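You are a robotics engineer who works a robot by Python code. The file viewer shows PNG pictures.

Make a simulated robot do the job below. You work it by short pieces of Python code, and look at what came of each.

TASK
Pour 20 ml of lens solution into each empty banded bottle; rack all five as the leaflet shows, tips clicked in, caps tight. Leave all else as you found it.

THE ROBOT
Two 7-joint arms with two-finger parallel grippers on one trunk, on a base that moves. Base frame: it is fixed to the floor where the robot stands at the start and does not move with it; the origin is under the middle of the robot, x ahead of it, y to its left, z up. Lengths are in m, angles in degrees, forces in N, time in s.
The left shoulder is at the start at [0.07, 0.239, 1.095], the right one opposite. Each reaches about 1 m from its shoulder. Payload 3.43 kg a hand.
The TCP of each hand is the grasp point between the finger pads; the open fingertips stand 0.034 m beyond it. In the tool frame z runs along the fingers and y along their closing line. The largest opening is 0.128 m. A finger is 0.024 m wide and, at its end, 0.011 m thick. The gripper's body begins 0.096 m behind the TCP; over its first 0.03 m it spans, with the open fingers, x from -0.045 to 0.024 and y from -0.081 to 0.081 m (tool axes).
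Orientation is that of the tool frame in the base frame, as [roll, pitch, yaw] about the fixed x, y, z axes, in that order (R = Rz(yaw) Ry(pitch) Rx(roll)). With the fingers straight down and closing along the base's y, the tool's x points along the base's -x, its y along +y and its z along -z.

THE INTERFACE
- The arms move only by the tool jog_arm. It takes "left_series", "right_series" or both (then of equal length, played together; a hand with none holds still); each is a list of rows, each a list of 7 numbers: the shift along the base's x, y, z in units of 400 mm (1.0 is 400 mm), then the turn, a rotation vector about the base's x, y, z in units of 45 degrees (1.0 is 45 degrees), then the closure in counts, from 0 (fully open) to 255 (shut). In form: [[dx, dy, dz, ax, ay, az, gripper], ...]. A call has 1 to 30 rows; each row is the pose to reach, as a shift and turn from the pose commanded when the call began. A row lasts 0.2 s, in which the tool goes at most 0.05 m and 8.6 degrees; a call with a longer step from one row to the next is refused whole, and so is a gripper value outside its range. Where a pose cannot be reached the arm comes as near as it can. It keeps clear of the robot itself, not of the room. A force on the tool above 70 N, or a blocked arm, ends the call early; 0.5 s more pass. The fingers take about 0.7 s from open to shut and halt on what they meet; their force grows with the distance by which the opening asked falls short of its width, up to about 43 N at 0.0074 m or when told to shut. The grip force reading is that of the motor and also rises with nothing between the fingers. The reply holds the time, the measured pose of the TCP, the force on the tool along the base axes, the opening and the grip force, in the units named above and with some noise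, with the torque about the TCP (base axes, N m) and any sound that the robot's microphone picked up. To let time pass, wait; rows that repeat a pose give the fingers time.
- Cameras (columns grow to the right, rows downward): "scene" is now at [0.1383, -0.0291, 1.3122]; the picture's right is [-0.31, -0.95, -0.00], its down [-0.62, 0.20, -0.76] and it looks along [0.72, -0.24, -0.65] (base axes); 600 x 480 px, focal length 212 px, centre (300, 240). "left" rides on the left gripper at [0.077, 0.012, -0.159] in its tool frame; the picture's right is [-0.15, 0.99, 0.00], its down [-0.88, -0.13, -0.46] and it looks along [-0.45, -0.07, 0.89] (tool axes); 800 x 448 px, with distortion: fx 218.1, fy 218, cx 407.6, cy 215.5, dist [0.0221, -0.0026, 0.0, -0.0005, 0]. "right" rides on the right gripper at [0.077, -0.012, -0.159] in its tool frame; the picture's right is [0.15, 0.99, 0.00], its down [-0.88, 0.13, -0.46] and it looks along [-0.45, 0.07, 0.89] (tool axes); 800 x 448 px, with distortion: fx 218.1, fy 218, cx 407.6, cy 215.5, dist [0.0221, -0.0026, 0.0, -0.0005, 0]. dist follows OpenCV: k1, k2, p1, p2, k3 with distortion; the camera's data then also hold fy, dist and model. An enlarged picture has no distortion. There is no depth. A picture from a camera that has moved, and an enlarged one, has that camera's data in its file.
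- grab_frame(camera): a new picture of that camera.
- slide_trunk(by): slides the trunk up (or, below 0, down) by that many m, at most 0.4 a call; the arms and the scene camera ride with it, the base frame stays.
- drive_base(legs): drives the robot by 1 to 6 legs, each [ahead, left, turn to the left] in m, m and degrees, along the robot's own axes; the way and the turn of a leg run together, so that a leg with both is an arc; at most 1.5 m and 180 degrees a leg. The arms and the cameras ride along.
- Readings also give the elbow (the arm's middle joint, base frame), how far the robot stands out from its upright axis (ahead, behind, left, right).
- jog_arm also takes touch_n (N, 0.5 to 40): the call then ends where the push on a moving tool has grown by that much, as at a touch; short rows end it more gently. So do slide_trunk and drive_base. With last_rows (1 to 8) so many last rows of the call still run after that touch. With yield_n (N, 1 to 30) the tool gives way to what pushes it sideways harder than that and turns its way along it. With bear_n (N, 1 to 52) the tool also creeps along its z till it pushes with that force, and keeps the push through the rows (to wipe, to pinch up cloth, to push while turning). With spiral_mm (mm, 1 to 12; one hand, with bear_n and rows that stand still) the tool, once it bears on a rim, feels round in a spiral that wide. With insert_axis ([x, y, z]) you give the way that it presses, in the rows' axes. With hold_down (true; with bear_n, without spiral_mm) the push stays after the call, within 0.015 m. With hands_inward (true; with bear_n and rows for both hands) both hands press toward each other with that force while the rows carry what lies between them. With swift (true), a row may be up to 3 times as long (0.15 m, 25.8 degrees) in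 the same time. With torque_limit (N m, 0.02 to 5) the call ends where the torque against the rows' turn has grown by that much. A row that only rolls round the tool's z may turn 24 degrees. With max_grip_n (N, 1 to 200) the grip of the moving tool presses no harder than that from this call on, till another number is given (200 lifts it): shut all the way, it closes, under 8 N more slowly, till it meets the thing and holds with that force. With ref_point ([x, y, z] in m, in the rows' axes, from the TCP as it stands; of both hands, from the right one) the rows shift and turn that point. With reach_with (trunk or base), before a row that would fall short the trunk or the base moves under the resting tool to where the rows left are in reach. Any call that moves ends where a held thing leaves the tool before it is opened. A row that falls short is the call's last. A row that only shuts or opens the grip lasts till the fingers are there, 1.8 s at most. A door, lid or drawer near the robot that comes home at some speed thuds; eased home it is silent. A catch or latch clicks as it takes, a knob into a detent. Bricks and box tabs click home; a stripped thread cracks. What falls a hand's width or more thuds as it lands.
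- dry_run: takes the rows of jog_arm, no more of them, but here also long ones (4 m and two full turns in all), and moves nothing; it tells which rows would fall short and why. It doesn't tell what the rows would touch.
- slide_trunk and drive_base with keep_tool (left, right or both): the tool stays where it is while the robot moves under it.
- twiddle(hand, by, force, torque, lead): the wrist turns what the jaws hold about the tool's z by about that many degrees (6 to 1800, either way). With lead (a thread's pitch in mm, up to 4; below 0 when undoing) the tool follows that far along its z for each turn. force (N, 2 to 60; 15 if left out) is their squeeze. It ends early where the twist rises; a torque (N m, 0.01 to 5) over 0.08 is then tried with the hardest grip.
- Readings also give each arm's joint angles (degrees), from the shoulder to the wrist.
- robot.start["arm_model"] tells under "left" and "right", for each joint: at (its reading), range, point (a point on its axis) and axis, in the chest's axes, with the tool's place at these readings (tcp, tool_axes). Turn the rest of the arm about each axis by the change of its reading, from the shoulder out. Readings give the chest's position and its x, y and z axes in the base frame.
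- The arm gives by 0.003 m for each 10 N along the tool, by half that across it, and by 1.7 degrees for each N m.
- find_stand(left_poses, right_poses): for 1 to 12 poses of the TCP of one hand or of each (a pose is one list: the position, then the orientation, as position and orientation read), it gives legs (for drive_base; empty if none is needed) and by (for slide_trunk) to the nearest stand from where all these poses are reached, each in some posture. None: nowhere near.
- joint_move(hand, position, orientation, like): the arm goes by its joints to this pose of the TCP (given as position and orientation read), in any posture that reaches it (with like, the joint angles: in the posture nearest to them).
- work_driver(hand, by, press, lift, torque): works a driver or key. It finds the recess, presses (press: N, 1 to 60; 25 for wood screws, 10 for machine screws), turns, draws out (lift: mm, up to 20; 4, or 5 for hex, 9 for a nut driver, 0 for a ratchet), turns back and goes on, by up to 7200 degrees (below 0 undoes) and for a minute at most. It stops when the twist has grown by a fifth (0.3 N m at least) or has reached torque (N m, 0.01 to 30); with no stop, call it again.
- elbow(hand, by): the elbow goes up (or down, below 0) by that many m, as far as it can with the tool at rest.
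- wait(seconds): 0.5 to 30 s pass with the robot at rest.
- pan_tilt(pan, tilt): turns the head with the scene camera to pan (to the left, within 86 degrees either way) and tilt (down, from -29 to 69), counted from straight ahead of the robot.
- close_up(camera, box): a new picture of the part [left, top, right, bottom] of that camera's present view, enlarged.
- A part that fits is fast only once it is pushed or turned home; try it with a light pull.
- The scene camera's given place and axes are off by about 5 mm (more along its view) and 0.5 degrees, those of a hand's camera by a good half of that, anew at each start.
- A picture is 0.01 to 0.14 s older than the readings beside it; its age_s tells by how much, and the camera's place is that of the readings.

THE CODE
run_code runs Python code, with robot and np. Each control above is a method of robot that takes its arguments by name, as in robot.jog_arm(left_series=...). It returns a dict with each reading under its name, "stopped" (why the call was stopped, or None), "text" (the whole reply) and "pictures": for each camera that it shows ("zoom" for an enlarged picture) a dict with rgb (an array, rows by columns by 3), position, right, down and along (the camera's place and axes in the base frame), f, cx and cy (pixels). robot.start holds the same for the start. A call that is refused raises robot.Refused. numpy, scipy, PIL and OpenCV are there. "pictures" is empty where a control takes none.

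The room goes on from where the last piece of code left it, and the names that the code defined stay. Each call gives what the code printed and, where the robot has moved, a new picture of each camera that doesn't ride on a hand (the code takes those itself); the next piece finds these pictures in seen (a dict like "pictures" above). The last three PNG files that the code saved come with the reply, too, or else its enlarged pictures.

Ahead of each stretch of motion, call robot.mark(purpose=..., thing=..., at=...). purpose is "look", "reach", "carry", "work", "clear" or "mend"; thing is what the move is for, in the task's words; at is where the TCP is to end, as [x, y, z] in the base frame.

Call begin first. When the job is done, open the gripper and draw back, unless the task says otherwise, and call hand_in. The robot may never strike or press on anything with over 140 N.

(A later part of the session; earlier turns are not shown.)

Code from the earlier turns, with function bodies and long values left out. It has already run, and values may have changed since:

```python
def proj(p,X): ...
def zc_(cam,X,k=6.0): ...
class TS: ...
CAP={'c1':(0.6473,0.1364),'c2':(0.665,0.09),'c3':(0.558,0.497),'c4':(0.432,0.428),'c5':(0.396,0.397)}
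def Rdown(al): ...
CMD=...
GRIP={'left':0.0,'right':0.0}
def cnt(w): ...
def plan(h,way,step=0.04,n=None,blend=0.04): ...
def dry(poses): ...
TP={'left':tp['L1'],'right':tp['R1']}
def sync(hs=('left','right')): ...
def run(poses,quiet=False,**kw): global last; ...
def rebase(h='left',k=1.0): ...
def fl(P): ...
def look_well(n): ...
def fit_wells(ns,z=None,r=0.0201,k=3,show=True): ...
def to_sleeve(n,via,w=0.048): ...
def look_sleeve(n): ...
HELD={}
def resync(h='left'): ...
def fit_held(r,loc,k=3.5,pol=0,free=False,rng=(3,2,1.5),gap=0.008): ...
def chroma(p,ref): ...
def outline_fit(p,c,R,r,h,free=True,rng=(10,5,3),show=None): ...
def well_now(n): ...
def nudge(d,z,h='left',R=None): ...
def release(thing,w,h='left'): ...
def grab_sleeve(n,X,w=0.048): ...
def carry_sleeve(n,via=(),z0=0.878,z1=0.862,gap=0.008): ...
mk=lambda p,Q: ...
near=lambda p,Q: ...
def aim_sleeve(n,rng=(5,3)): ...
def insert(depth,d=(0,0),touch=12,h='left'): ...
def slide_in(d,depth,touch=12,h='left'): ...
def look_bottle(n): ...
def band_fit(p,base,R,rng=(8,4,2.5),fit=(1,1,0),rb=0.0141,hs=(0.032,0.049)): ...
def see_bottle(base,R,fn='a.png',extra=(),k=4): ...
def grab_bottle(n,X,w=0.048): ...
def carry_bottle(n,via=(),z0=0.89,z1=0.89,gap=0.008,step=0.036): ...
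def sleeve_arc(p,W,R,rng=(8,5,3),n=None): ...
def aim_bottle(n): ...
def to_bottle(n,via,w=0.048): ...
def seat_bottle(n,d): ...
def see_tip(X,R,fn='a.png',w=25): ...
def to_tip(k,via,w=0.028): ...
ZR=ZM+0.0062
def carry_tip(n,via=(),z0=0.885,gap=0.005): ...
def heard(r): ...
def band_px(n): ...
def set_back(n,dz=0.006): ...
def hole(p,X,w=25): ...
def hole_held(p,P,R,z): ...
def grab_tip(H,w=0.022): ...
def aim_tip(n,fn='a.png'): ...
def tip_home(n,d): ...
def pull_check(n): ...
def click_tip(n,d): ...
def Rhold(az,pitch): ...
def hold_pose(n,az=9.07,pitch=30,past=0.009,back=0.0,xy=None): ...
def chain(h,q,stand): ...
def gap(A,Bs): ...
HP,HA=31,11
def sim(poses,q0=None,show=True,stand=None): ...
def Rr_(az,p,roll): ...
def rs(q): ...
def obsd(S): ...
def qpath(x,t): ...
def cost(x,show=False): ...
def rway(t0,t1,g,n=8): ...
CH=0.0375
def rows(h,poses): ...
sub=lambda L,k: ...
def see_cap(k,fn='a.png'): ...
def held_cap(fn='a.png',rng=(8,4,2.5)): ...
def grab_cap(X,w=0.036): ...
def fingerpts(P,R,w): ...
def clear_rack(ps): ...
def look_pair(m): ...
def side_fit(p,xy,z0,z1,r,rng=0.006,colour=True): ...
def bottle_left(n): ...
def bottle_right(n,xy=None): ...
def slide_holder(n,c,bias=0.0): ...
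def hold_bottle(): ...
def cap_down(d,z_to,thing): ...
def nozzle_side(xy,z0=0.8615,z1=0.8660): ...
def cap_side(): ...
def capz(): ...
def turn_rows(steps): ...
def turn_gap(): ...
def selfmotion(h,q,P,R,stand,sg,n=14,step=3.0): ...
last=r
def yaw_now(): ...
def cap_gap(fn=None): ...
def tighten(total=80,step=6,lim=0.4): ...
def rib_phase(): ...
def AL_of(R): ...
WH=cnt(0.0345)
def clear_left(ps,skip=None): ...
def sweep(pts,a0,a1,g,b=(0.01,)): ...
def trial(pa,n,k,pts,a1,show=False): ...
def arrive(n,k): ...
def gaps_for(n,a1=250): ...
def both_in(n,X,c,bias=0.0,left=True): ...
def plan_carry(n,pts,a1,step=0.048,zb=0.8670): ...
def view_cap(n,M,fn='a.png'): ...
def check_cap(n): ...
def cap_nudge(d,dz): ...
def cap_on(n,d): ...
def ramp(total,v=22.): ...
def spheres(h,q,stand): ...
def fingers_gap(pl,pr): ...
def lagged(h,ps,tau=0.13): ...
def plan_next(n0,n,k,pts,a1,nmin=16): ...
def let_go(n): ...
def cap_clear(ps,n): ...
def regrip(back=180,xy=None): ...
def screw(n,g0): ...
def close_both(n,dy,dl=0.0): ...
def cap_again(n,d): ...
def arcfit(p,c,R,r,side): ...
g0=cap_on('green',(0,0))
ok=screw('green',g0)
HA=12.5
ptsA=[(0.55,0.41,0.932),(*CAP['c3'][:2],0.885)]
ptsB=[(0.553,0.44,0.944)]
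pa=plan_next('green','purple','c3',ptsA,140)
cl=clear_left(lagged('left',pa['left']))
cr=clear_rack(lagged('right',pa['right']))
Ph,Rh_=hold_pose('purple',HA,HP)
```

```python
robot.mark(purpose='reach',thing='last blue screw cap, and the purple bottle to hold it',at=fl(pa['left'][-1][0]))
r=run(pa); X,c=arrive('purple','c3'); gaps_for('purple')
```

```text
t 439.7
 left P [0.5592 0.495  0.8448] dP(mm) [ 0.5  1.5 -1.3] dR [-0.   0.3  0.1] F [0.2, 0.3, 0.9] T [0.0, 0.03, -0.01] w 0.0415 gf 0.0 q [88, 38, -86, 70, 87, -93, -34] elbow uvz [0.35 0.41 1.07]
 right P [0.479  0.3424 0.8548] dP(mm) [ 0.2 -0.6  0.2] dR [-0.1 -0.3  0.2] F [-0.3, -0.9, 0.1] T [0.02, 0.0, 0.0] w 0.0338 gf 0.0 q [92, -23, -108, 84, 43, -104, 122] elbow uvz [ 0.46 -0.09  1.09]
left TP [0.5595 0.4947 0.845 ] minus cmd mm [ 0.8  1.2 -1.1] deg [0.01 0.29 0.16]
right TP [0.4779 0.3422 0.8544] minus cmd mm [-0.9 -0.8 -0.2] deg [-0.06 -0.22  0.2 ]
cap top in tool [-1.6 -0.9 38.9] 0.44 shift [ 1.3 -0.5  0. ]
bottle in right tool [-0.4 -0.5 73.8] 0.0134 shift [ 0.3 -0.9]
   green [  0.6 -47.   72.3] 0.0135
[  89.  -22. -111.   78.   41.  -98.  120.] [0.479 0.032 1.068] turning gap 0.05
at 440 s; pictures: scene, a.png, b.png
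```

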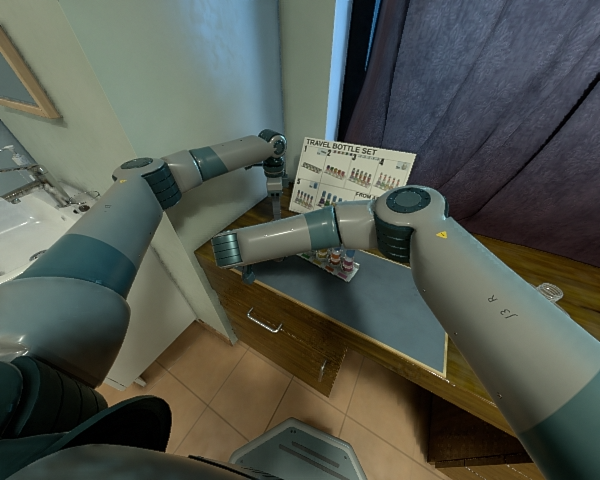

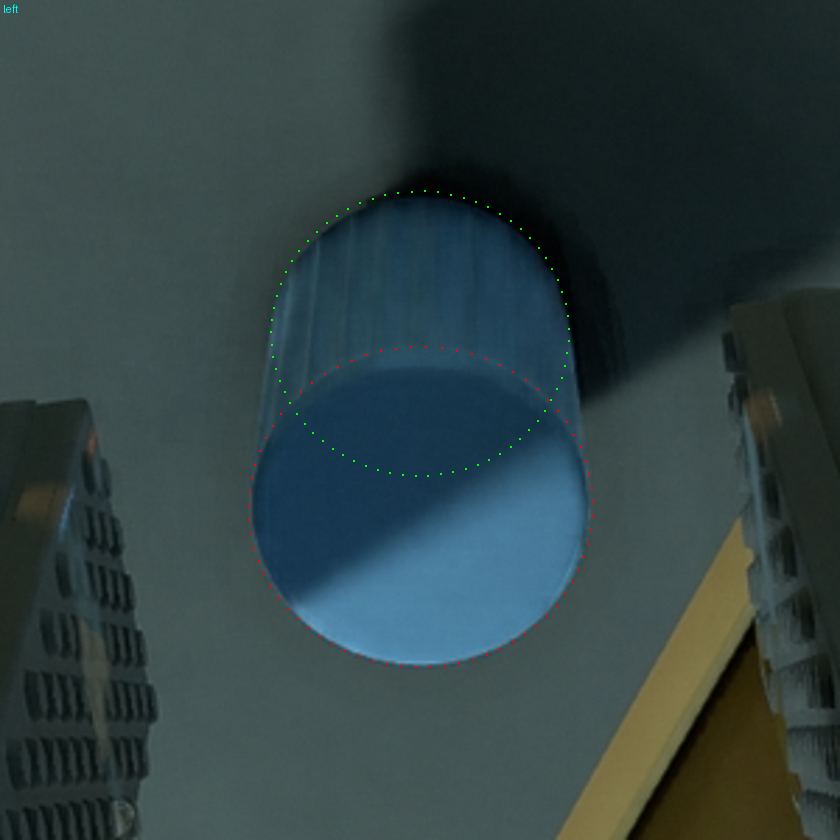

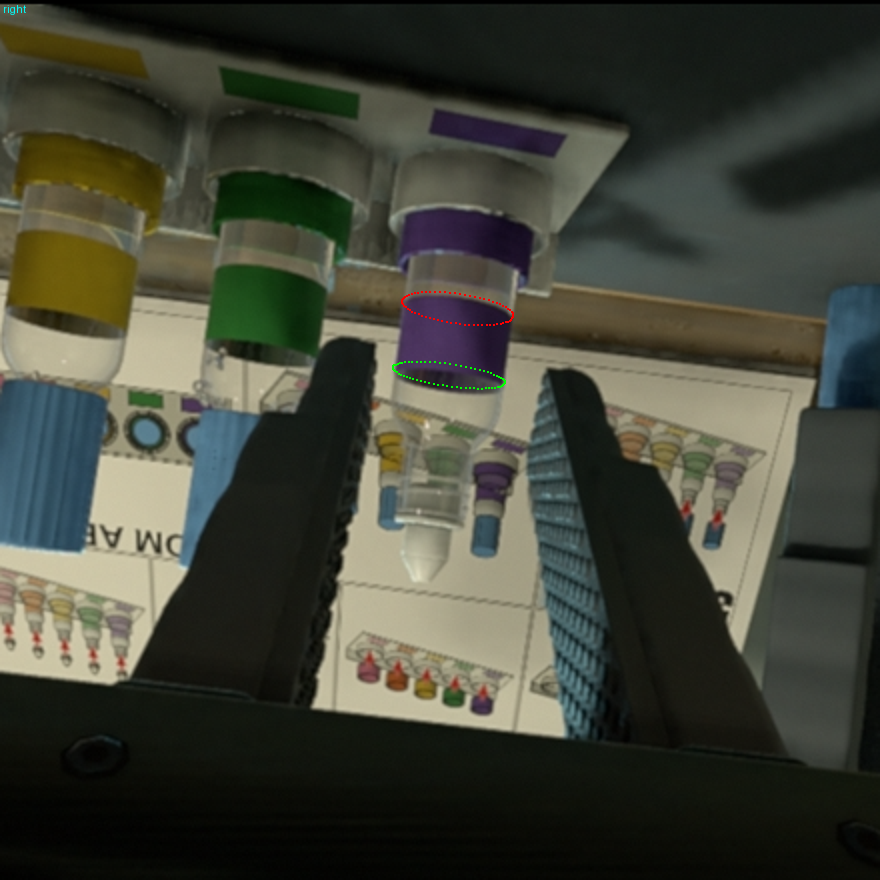

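```python
r,l,lc=both_in('purple',X,c,0.0005)
```

```text
t 442.6
 left P [0.5571 0.4933 0.8245] dP(mm) [-2.8  0.4  0.9] dR [ 0.2  0.1 -0.2] F [0.1, -0.6, -0.4] T [0.01, -0.02, 0.0] w 0.0325 gf 0.0 q [86, 39, -86, 71, 86, -91, -34] elbow uvz [0.34 0.42 1.06]
 right P [0.5198 0.3519 0.8296] dP(mm) [ 1.1  0.5 -0.5] dR [ 0.2  0.1 -0.3] F [0.5, -0.5, -0.9] T [0.04, -0.05, -0.02] w 0.0338 gf 0.1 q [89, -22, -110, 79, 41, -98, 120] elbow uvz [ 0.47 -0.11  1.07]
left TP [0.5567 0.4928 0.8251] minus cmd mm [-3.2 -0.1  1.5] deg [ 0.15  0.09 -0.09]
right TP [0.5188 0.3519 0.8295] minus cmd mm [ 0.1  0.5 -0.7] deg [ 0.18  0.2  -0.28]
bottle axis in right tool [-0.5 -0.4 24.9] 0.0132
cap in left tool [-1.3  1.4 19. ]
at 443 s; pictures: scene, b.png, a.png
```

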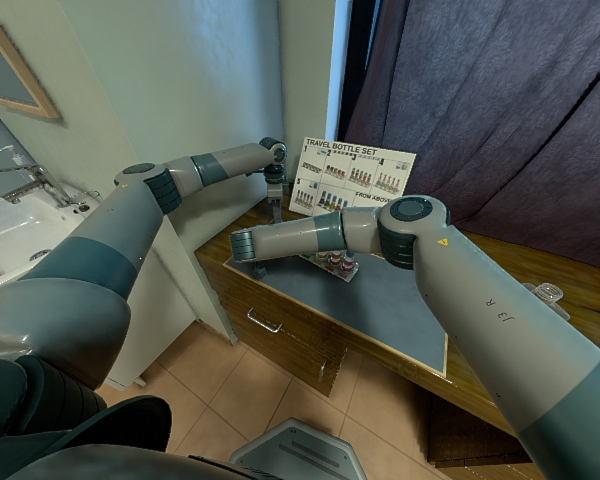

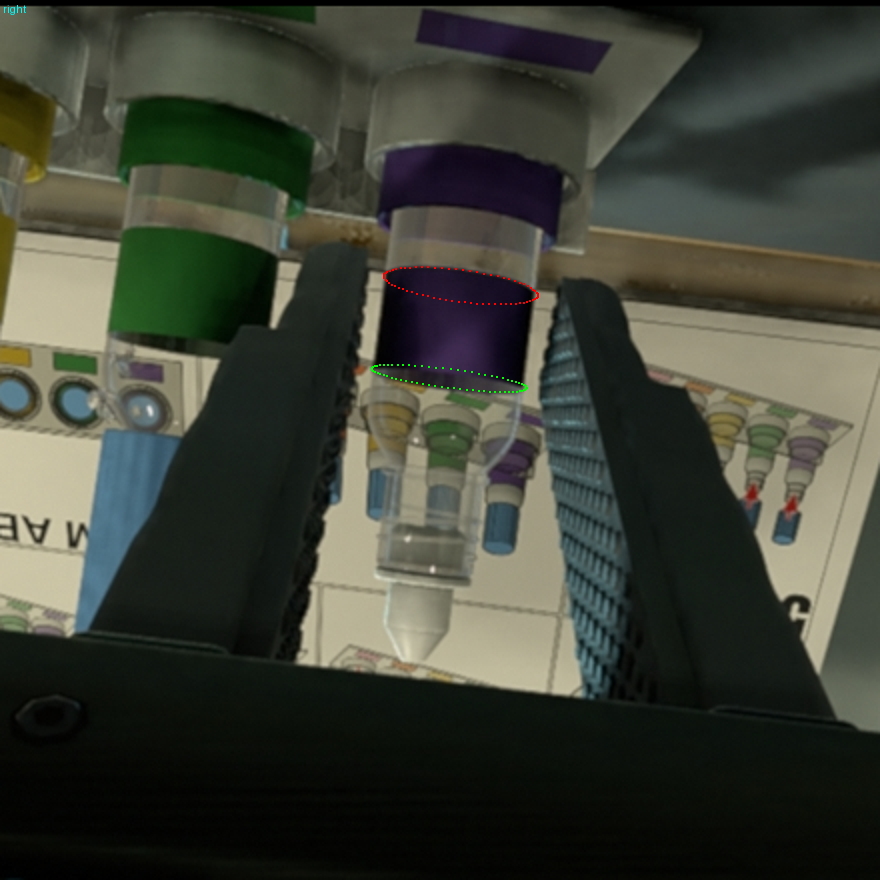

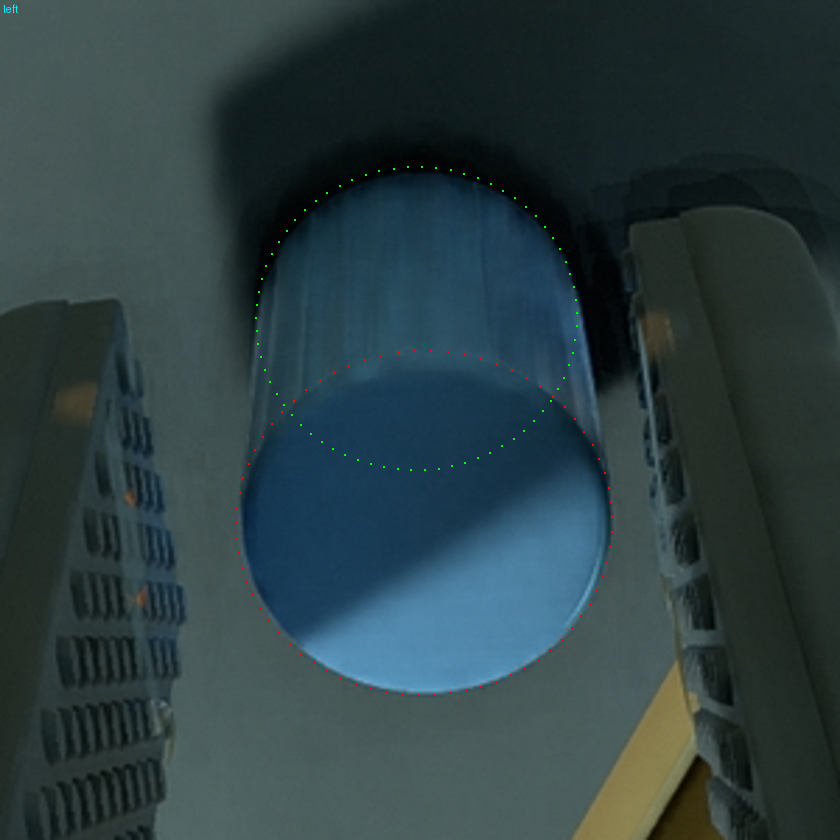

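```python
print(l,lc)
r=close_both('purple',dy=l[1],dl=0.8*lc[1]); LEFTCAPS=[]
print(HELD)
```

```text
[-0.0005 -0.0004  0.0249] [-0.0013  0.0014  0.019 ]
t 443.5
 left P [0.5584 0.4937 0.8247] dP(mm) [-2.2 -0.1  1.1] dR [ 0.1  0.2 -0.2] F [0.12, 0.1, -0.25] T [0.01, -0.07, -0.01] w 0.0227 gf 43.3 q [86, 38, -86, 71, 86, -91, -34] elbow uvz [0.34 0.41 1.06]
 right P [0.5202 0.3518 0.8294] dP(mm) [ 1.4  0.9 -0.7] dR [ 0.1  0.2 -0.2] F [-0.3, -0.09, 0.31] T [-0.01, -0.01, 0.0] w 0.0263 gf 43.1 q [89, -22, -110, 79, 41, -98, 119] elbow uvz [ 0.47 -0.11  1.07]
left TP [0.5578 0.4935 0.8248] minus cmd mm [-2.8 -0.2  1.2] deg [ 0.07  0.12 -0.17]
right TP [0.5192 0.3518 0.8293] minus cmd mm [ 0.4  0.8 -0.9] deg [ 0.1   0.25 -0.27]
cap in left tool [-1.54 -0.31 18.67]
nozzle in right tool [-40.67   0.23   0.12] r 0.0055
{'top': array([ 0.0006, -0.0001,  0.028 ]), 'base': array([ 0.0005, -0.0003,  0.0735]), 'mouth': array([ 0.0011,  0.    , -0.0093]), 'up': array([ 0.0021,  0.0039, -1.    ]), 'hole': array([-0.0016, -0.    ,  0.0212]), 'flange': array([-0.0031, -0.0048,  0.0352]), 'lift': np.float64(0.004258933945543331), 'cap': array([-0.0015, -0.0003,  0.0187]), 'noz': array([-0.0407,  0.0002,  0.0001])}
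at 444 s; pictures: scene, 1391_zoom.png, 1392_zoom.png
```

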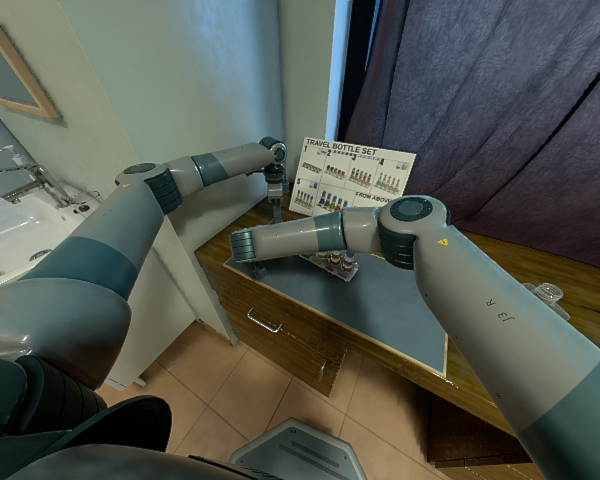

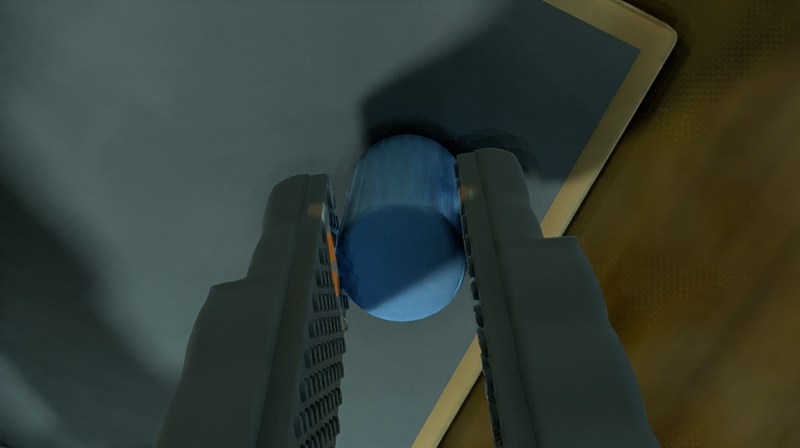

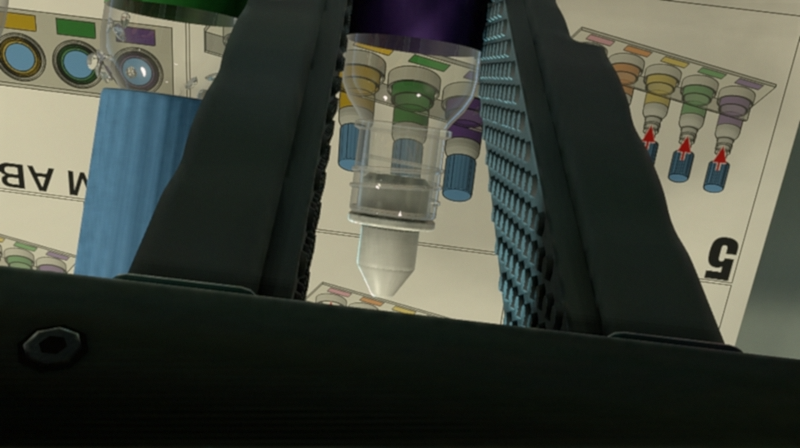

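```python
pc,hov=plan_carry('purple',ptsB,262); print(len(pc),hov); print(dry({'left':pc})); print(sim({'left':pc}))
for p in pc: print(p[0].round(4),round(AL_of(p[1])%360,1))
```

```text
18 [0.5393 0.3549 0.9232]
every row is in reach
None
2 R [  89.  -22. -110.   79.   41.  -98.  119.] elbow [0.48 0.03 1.07] L [ 89.  38. -87.  70.  89. -92. -20.] gap 0.094 big 0.165
5 R [  89.  -22. -110.   79.   41.  -98.  119.] elbow [0.48 0.03 1.07] L [ 94.  38. -89.  71.  92. -94.   5.] gap 0.112 big 0.165
8 R [  89.  -22. -110.   79.   41.  -98.  119.] elbow [0.48 0.03 1.07] L [ 98.  38. -92.  75.  95. -95.  34.] gap 0.120 big 0.165
11 R [  89.  -22. -110.   79.   41.  -98.  119.] elbow [0.48 0.03 1.07] L [101.  37. -94.  81.  99. -94.  65.] gap 0.108 big 0.165
14 R [  89.  -22. -110.   79.   41.  -98.  119.] elbow [0.48 0.03 1.07] L [104.  36. -97.  87. 101. -92.  96.] gap 0.080 big 0.165
17 R [  89.  -22. -110.   79.   41.  -98.  119.] elbow [0.48 0.03 1.07] L [103.  36. -98.  91. 100. -89. 110.] gap 0.061 big 0.165
rows 18 worst: arms 0.061 big bottle 0.165 wall 0.036 ik 0.0000
{'left': array([102.7175,  35.9727, -98.4487,  90.7332, 100.3814, -89.1738, 110.0035]), 'right': array([  89.2,  -21.7, -110.2,   78.6,   40.6,  -98.5,  119.4])}
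[0.5578 0.4935 0.8283] 142.1
[0.5578 0.4935 0.8369] 146.7
[0.5578 0.4935 0.8506] 154.0
[0.5578 0.4935 0.8657] 162.1
[0.5578 0.4933 0.8808] 170.2
[0.5574 0.4886 0.8941] 178.3
[0.5565 0.4786 0.9051] 186.5
[0.5555 0.4679 0.9158] 194.6
[0.5546 0.4572 0.9266] 202.7
[0.5536 0.4464 0.9371] 210.8
[0.552  0.4339 0.9433] 219.0
[0.5497 0.4193 0.9448] 227.1
[0.5473 0.4043 0.9453] 235.2
[0.5449 0.3893 0.9459] 243.3
[0.5425 0.3743 0.9464] 251.5
[0.5403 0.3609 0.9469] 258.8
[0.5393 0.3549 0.9342] 262.0
[0.5393 0.3549 0.9232] 262.0
at 444 s; pictures: scene
```

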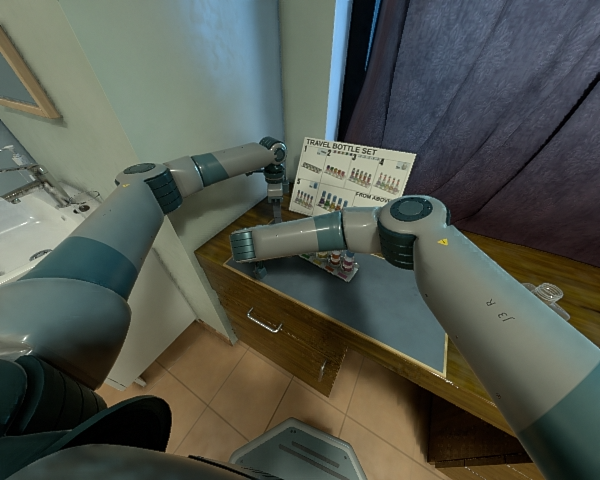

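```python
robot.mark(purpose='carry',thing='blue screw cap onto the purple bottle',at=fl(hov-[0,0,0.022]))
r=run({'left':pc}); e,lat,N,p,bot=check_cap('purple')
```

```text
t 447.6
 left P [0.5408 0.3561 0.9214] dP(mm) [ 1.5  1.2 -1.8] dR [-0.2  0.1 -0.3] F [0.5, -0.2, 0.2] T [0.0, -0.03, -0.01] w 0.0227 gf 43.2 q [93, 36, -82, 91, 92, -99, 111] elbow uvz [0.36 0.4  1.11]
left TP [0.5406 0.3549 0.9211] minus cmd mm [ 1.3 -0.  -2.1] deg [-0.21  0.14 -0.29]
right TP [0.5192 0.3518 0.8292] minus cmd mm [ 0.4  0.8 -0.9] deg [ 0.07  0.24 -0.31]
cap - nozzle across the right view (mm) -0.0 r 0.0117 lat [-0.26  0.96  0.  ]
cap - nozzle by poses [ 1.2 -0.2  1. ] left right-axis [-0.96  0.29  0.01]
at 448 s; pictures: scene, a.png
```

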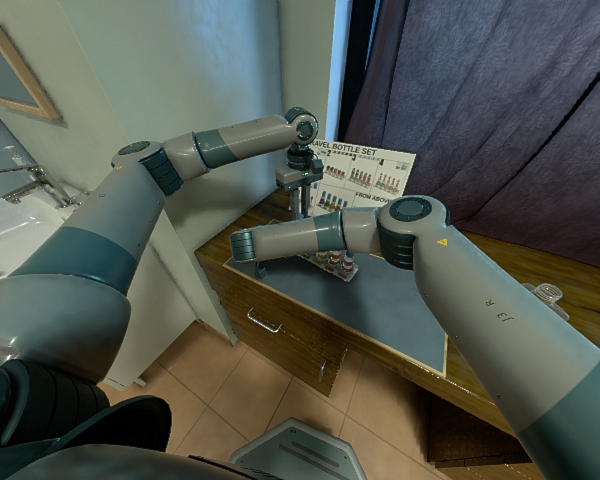

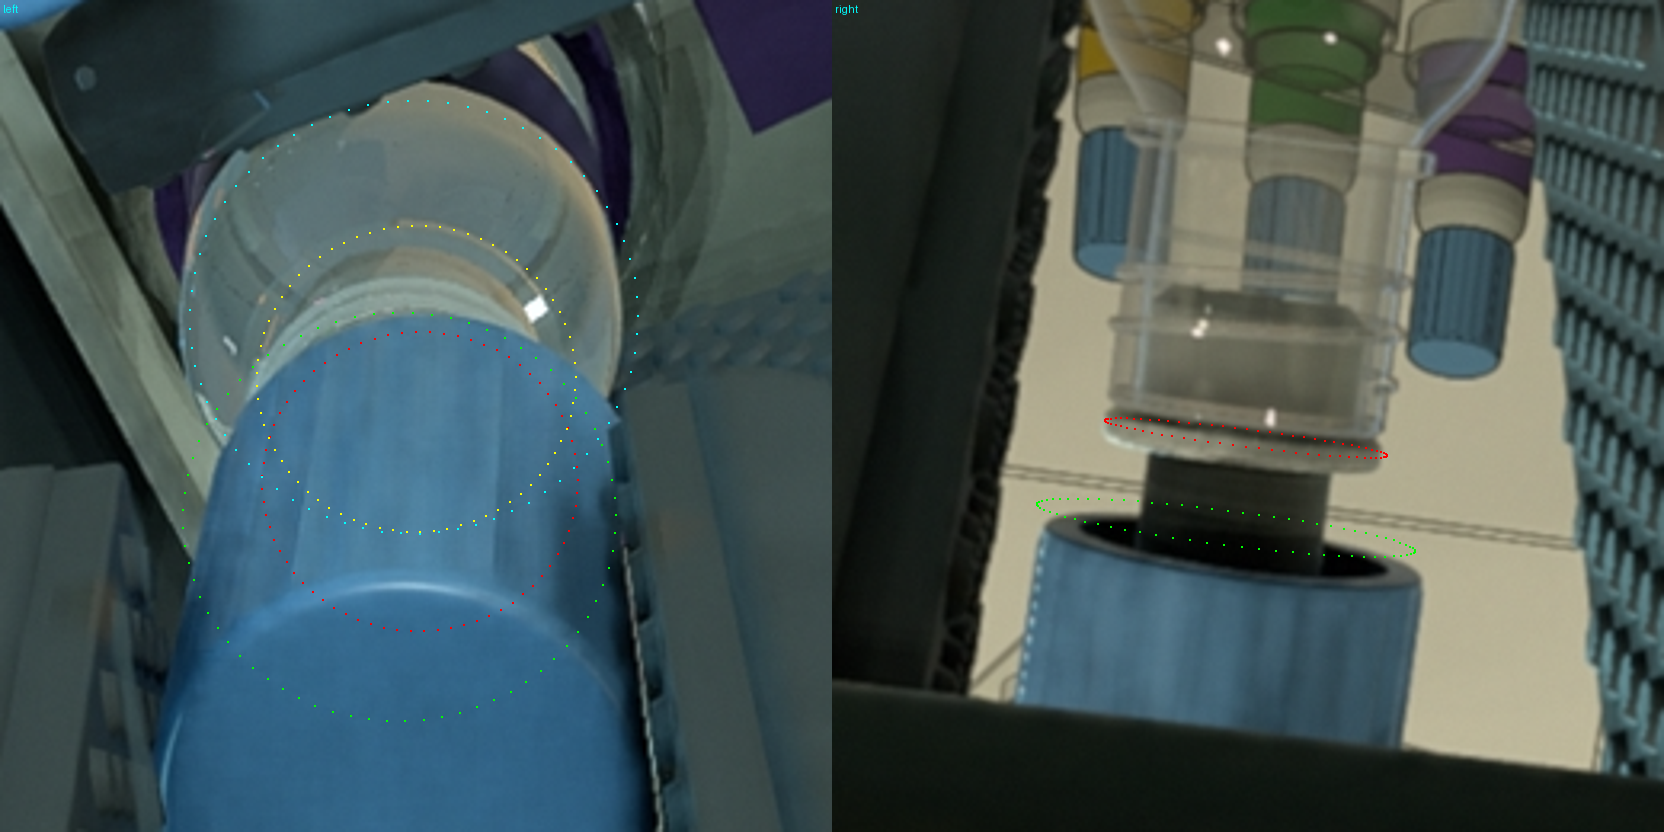

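```python
lcap,e_=held_cap('b.png'); print((lcap*1000).round(2),e_)
P,R=TP['left']; top=P+R@lcap; bot2=top+R[:,2]*CH
p=zc_('left',np.array([*N[:2],0.85]),6); t=TS(1,190,3.2); t.add(p,np.array([*N[:2],0.86]),[]); t.save('a.png')
print(p['rgb'].shape,p['f'],p['cx'],p['cy'],proj(p,np.array([*N[:2],0.86])),proj(p,bot2),proj(p,top),proj(p,np.array([*N[:2],ZR+0.055])))
```

```text
[-2.04  1.07 18.67] 0.08084254693229463
(448, 800, 3) 1309.7 393.0 401.7 [404.0074 241.3739] [405.7659 253.296 ] [409.017  342.1635] [402.0301 189.3961]
at 448 s; pictures: b.png, a.png
```

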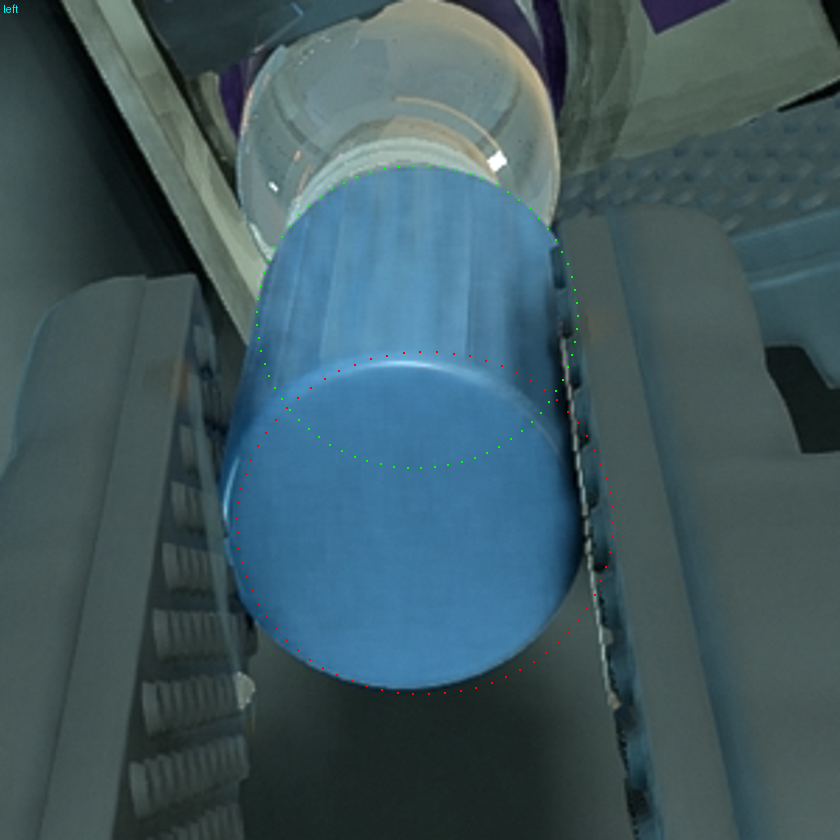

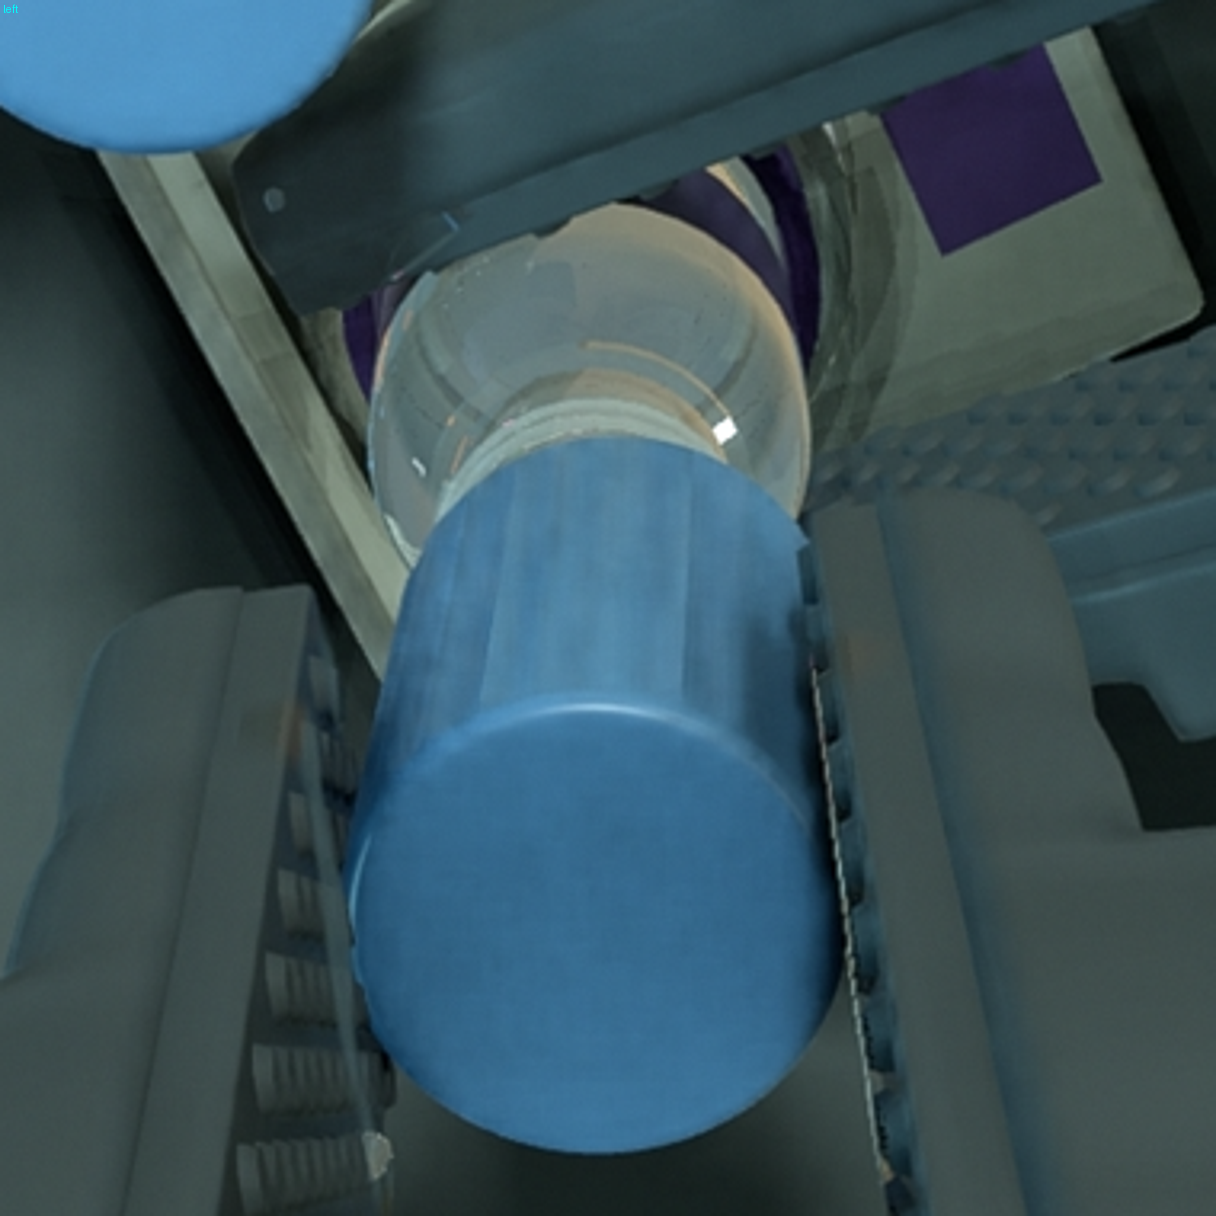

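```python
from scipy import ndimage as ndi
im=p['rgb'].astype(float); 
def samp(img,uv): return np.stack([ndi.map_coordinates(img[...,k],[uv[:,1],uv[:,0]],order=1) for k in range(3)],-1)
def ringpts(c,r,a): return np.array([proj(p,c+r*np.array([np.cos(x),np.sin(x),0])) for x in a])
rt=p['right'].copy(); rt[2]=0; rt/=np.linalg.norm(rt); up=-p['down'].copy(); up[2]=0; up-=rt*(up@rt); up/=np.linalg.norm(up)
a_up=np.arctan2(up[1],up[0])
def fit_ring(c,r,ang,feat,rr=(0,)):
    best=[]
    for dr in rr:
      for a in np.arange(-2.4,2.41,0.1):
        for b in np.arange(-1.6,1.61,0.2):
            cc=c+(rt*a+up*b)/1000
            pi_=ringpts(cc,r+dr-0.0002,ang); po=ringpts(cc,r+dr+0.0002,ang)
            best.append((feat(samp(im,pi_),samp(im,po)),a,b,dr))
    best.sort(reverse=True); return np.round(best[:3],4)
blue=lambda i,o: np.mean(np.clip((i[:,2]-i[:,0])-(o[:,2]-o[:,0]),0,60))
c0=np.array([*N[:2],bot[2]])
print('cap rim',fit_ring(c0,0.0119,a_up+np.radians(np.linspace(-55,55,23)),blue,(-0.0002,0,0.0002)))
edge=lambda i,o: np.mean(np.clip(i.mean(1)-o.mean(1),0,60))
ang=np.concatenate([a_up+np.radians(np.linspace(72,105,9)),a_up-np.radians(np.linspace(20,100,14))])
print('body',fit_ring(np.array([*N[:2],ZR+0.055]),0.0139,ang,edge,(-0.0002,0,0.0002)))
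print(rt,up,lat)
```

```text
cap rim [[37.0196  0.3    -0.6     0.0002]
 [36.486   0.4    -0.6     0.0002]
 [36.3737  0.3    -0.     -0.0002]]
body [[47.8015 -1.      1.4    -0.0002]
 [47.4318 -0.9     1.4    -0.0002]
 [46.8757 -0.8     1.4    -0.0002]]
[-0.9579  0.2871  0.    ] [-0.2871 -0.9579  0.    ] [-0.2636  0.9646  0.    ]
at 448 s; pictures: none, as the robot has not moved
```

```python
g0=cap_on('purple',(-0.0014,-0.0004)); print(g0)
```

```text
t 449.8 STOP: stopped in row 7 (left hand): the force on the tool changed by as much as was asked; the commanded pose now lies on the row's line, as far along as the tool got
 left P [0.5418 0.3553 0.8997] dP(mm) [ 1.1 -0.   0.1] dR [-0.2 -0.2 -0.4] F [0.0, 0.0, 0.2] T [0.02, -0.11, 0.02] w 0.0226 gf 42.9 q [92, 36, -84, 91, 92, -97, 111] elbow uvz [0.36 0.41 1.1 ]
  * stopped in row 7 (left hand): the force on the tool changed by as much as was asked; the commanded pose now lies on the row's line, as far along as the tool got
left TP [0.5421 0.3557 0.9008] minus cmd mm [1.4 0.3 1.1] deg [-0.24 -0.14 -0.35]
right TP [0.5191 0.3524 0.8291] minus cmd mm [ 0.3  1.4 -1.1] deg [ 0.22  0.5  -0.3 ]
cap bottom under the mouth 0.013 [] cap edge -18.4 forces [0.0, 0.0, 0.2] [2.0, -1.2, 0.9]
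cap - nozzle across the right view (mm) -0.7 r 0.0113 lat [-0.26  0.96  0.  ]
[0.059 0.054 0.053 0.054 0.06  0.065 0.07  0.069 0.064 0.058 0.054 0.052 0.054 0.059 0.065 0.07  0.07  0.064]
-18.5
at 451 s; pictures: scene, a.png
```

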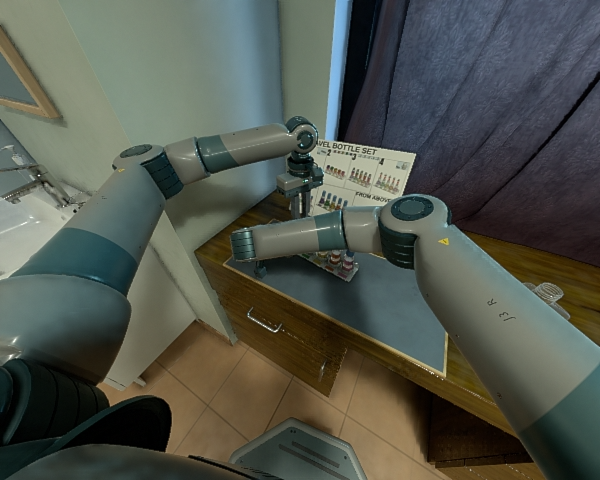

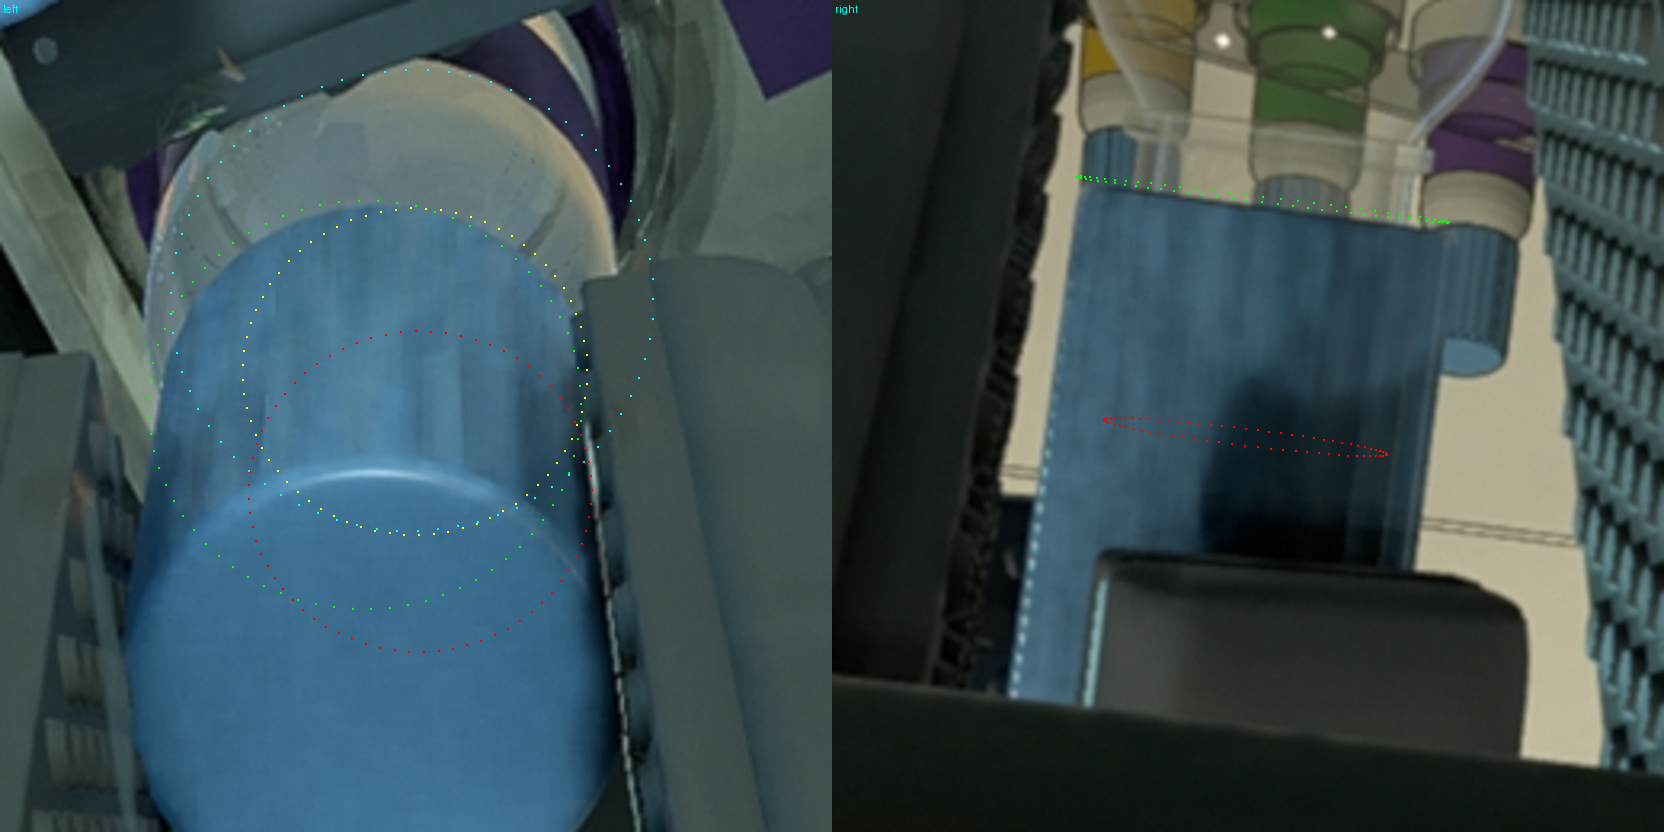

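```python
def screw2(n,g0,refl):
    robot.mark(purpose='work',thing='screw the cap tight on the %s bottle'%n,at=fl(TP['left'][0]-[0,0,0.005]))
    j0=yaw_now(); P0,R0=CMD['left'][0].copy(),CMD['left'][1].copy(); ref=R0@np.array([refl[0],refl[1],0]); ref[2]=0; ps=turn_rows(ramp(j0+160))
    try: r=run({'left':ps},bear_n=5,torque_limit=0.4,ref_point=fl(ref))
    except robot.Refused as ex: print('refused',ex); return False
    CMD['left'][0][:2]=(P0+ref-CMD['left'][1]@R0.T@ref)[:2]
    sync(); t1=j0-yaw_now(); g1=cap_gap(); print('first stroke',round(t1),'sank',round(g0-g1,2),heard(r))
    if r['stopped'] or g0-g1<t1/360*3.2*0.7: return False
    need=538-t1; back=min(320,need+35); regrip(back,(P0+ref)[:2]); j1=yaw_now(); fast=need-55; k=int(np.ceil(fast/22))
    steps=[11]+[(fast-11)/k]*k+[15,11]+[8]*int((back-fast-26)/8)
    r=run({'left':turn_rows(steps)},bear_n=4,torque_limit=0.45); sync(); g2=cap_gap('a.png')
    print('total',round(t1+j1-yaw_now()),'sank',round(g0-g2,2),'torques',r['left_torque'],r['right_torque'],heard(r)); return bool(r['stopped'])
ok=screw2('purple',g0,(-0.0017,0.0005)); print(ok)
```

```text
t 455.1
 left P [0.5436 0.3563 0.8975] dP(mm) [2.9 1.  0. ] dR [ 0.4 -0.1 -0.1] F [0.0, 0.5, 3.8] T [0.39, 0.06, -0.03] w 0.0226 gf 43.2 q [88, 36, -78, 91, 88, -101, -160] elbow uvz [0.36 0.4  1.07]
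left TP [0.5438 0.3561 0.8986] minus cmd mm [ 1.5 -1.1  1.1] deg [ 0.39 -0.12 -0.18]
right TP [0.5194 0.352  0.8288] minus cmd mm [ 0.6  1.1 -1.3] deg [-0.19  0.05 -0.29]
first stroke 271 sank 2.4 []
t 463.9 STOP: stopped in row 19 (left hand): the torque grew by the amount asked; the commanded pose is now the measured one
 left P [0.5411 0.3557 0.8954] dP(mm) [ 0.6 -1.4  0. ] dR [-0.2  0.  -0.2] F [-0.9, -0.8, 1.9] T [0.03, 0.03, -0.15] w 0.0226 gf 42.9 q [86, 36, -75, 91, 87, -103, -130] elbow uvz [0.36 0.4  1.06]
  * stopped in row 19 (left hand): the torque grew by the amount asked; the commanded pose is now the measured one
left TP [0.5414 0.3555 0.8956] minus cmd mm [ 0.9 -1.6  0.2] deg [-0.15 -0.01 -0.11]
right TP [0.5197 0.3511 0.8298] minus cmd mm [ 0.9  0.1 -0.3] deg [-0.01  0.13 -0.57]
total 543 sank 4.8 torques [0.03, 0.03, -0.15] [-0.04, 0.08, 0.18] []
True
at 464 s; pictures: scene, a.png
```

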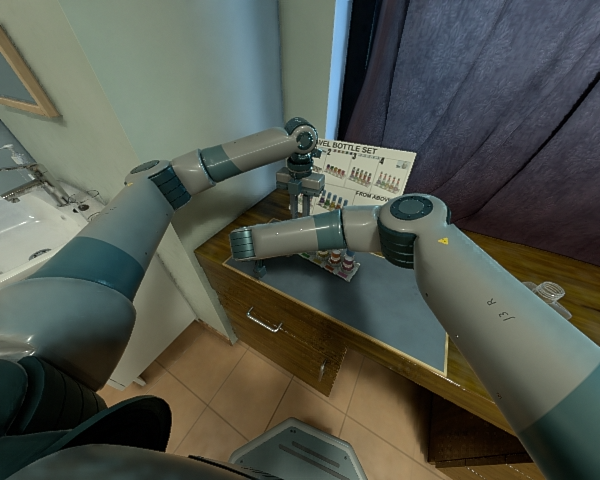

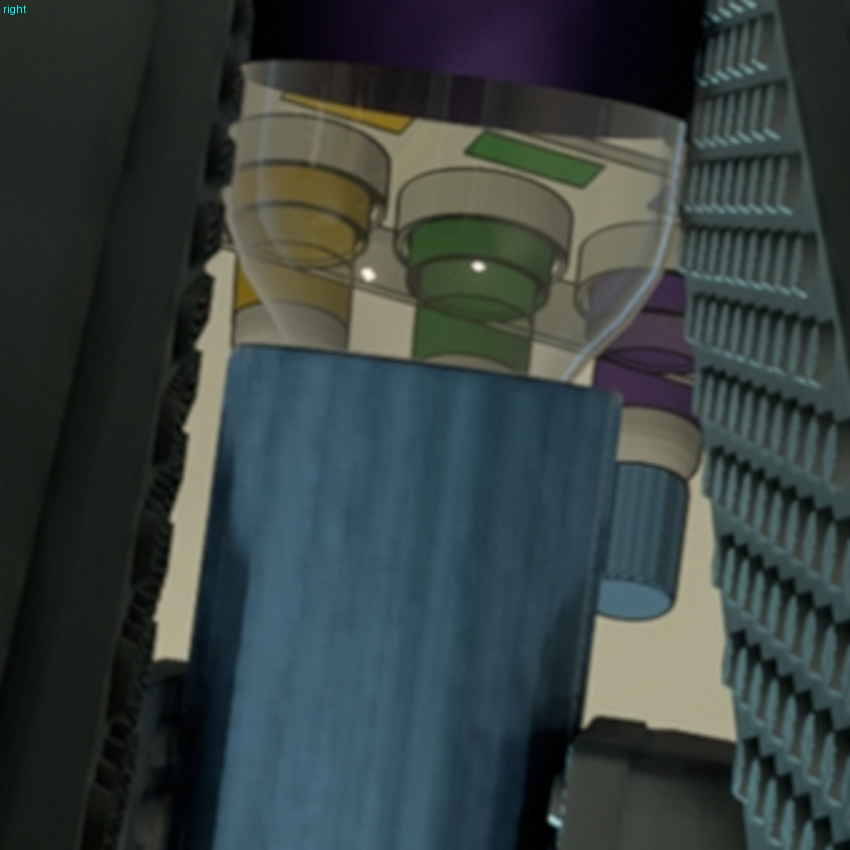

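```python
print(AL_of(TP['left'][1]), last['left_joint angles'], last['right_joint angles'], last['chest position'])
```

```text
21.092413820760772 [86.0, 35.6, -74.9, 91.4, 86.8, -102.8, -129.8] [89.6, -21.8, -110.0, 78.4, 41.0, -98.8, 119.2] [0.0498, -0.1203, 1.0777]
at 464 s; pictures: none, as the robot has not moved
```

```python
def plan_out():
    P,R=TP['left']; Pr,Rr=TP['right']
    sv={h:[CMD[h][0].copy(),CMD[h][1].copy()] for h in CMD}; g=dict(GRIP)
    for h in ('left','right'): CMD[h]=[TP[h][0].copy(),TP[h][1].copy()]
    GRIP['left']=cnt(0.031); GRIP['right']=WH
    wl=[(np.array([P[0],P[1],0.945]),R,cnt(0.036),0.02),(np.array([0.48,0.41,1.01]),Rdown(AL_of(R)),0)]
    wr=[(Pr-Rr[:,2]*0.065,Rr,WH,0.014),(np.array([0.37,0.10,0.93]),Rhold(22,HP),0)]
    m=max(len(plan('right',wr,0.046)),14)
    out={'left':plan('left',wl,n=m),'right':plan('right',wr,n=m)}
    return out,sv,g
po,sv,g_=plan_out(); print(len(po['left'])); print(dry(po)); sim(po)
for a,b in zip(po['left'],po['right']): print(a[0].round(3),round(a[2]),'|',b[0].round(3),round(b[2]),'along back',round(float((TP['right'][0]-b[0])@TP['right'][1][:,2]),3),'side',round(float((b[0]-TP['right'][0])@TP['right'][1][:,1]),4))
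for h in sv: CMD[h]=sv[h]
GRIP.update(g_)
```

```text
14
every row is in reach
None
2 R [  88.  -22. -105.   83.   39. -107.  119.] elbow [0.47 0.04 1.06] L [  93.   36.  -84.   90.   93.  -98. -130.] gap 0.072 big 0.167
5 R [  96.  -19. -106.  103.   49. -111.  131.] elbow [0.49 0.02 1.11] L [ 100.   37.  -89.   90.   98.  -97. -131.] gap 0.076 big 0.174
8 R [ 106.  -18. -108.  121.   59. -112.  146.] elbow [0.49 0.01 1.18] L [ 105.   41.  -92.   92.  102.  -97. -133.] gap 0.089 big 0.203
11 R [ 115.  -19. -107.  136.   68. -111.  160.] elbow [0.46 0.   1.24] L [ 108.   44.  -94.   92.  104.  -98. -135.] gap 0.092 big 0.241
13 R [ 119.  -20. -107.  140.   71. -108.  164.] elbow [0.45 0.01 1.26] L [ 110.   44.  -95.   93.  105.  -99. -136.] gap 0.095 big 0.258
rows 14 worst: arms 0.065 big bottle 0.160 wall 0.039 ik 0.0000
[0.541 0.355 0.899] 193 | [0.514 0.35  0.833] 186 along back 0.007 side -0.0
[0.541 0.355 0.906] 191 | [0.5   0.347 0.842] 186 along back 0.023 side 0.0
[0.541 0.355 0.918] 189 | [0.479 0.342 0.855] 186 along back 0.049 side 0.0
[0.541 0.356 0.931] 185 | [0.46  0.326 0.867] 176 along back 0.074 side -0.0121
[0.538 0.358 0.944] 174 | [0.45  0.3   0.874] 156 along back 0.091 side -0.0354
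[0.532 0.364 0.955] 156 | [0.439 0.274 0.882] 135 along back 0.108 side -0.0587
[0.524 0.371 0.963] 133 | [0.429 0.248 0.889] 115 along back 0.125 side -0.082
[0.517 0.377 0.971] 109 | [0.419 0.222 0.896] 95 along back 0.142 side -0.1052
[0.509 0.384 0.979] 86 | [0.408 0.196 0.903] 75 along back 0.159 side -0.1285
[0.501 0.391 0.988] 63 | [0.398 0.17  0.91 ] 55 along back 0.176 side -0.1518
[0.493 0.398 0.996] 40 | [0.388 0.144 0.918] 34 along back 0.193 side -0.1751
[0.486 0.404 1.003] 19 | [0.378 0.121 0.924] 16 along back 0.208 side -0.1961
[0.482 0.408 1.008] 5 | [0.372 0.106 0.928] 5 along back 0.218 side -0.2093
[0.48 0.41 1.01] 0 | [0.37 0.1  0.93] 0 along back 0.222 side -0.2147
at 464 s; pictures: scene
```

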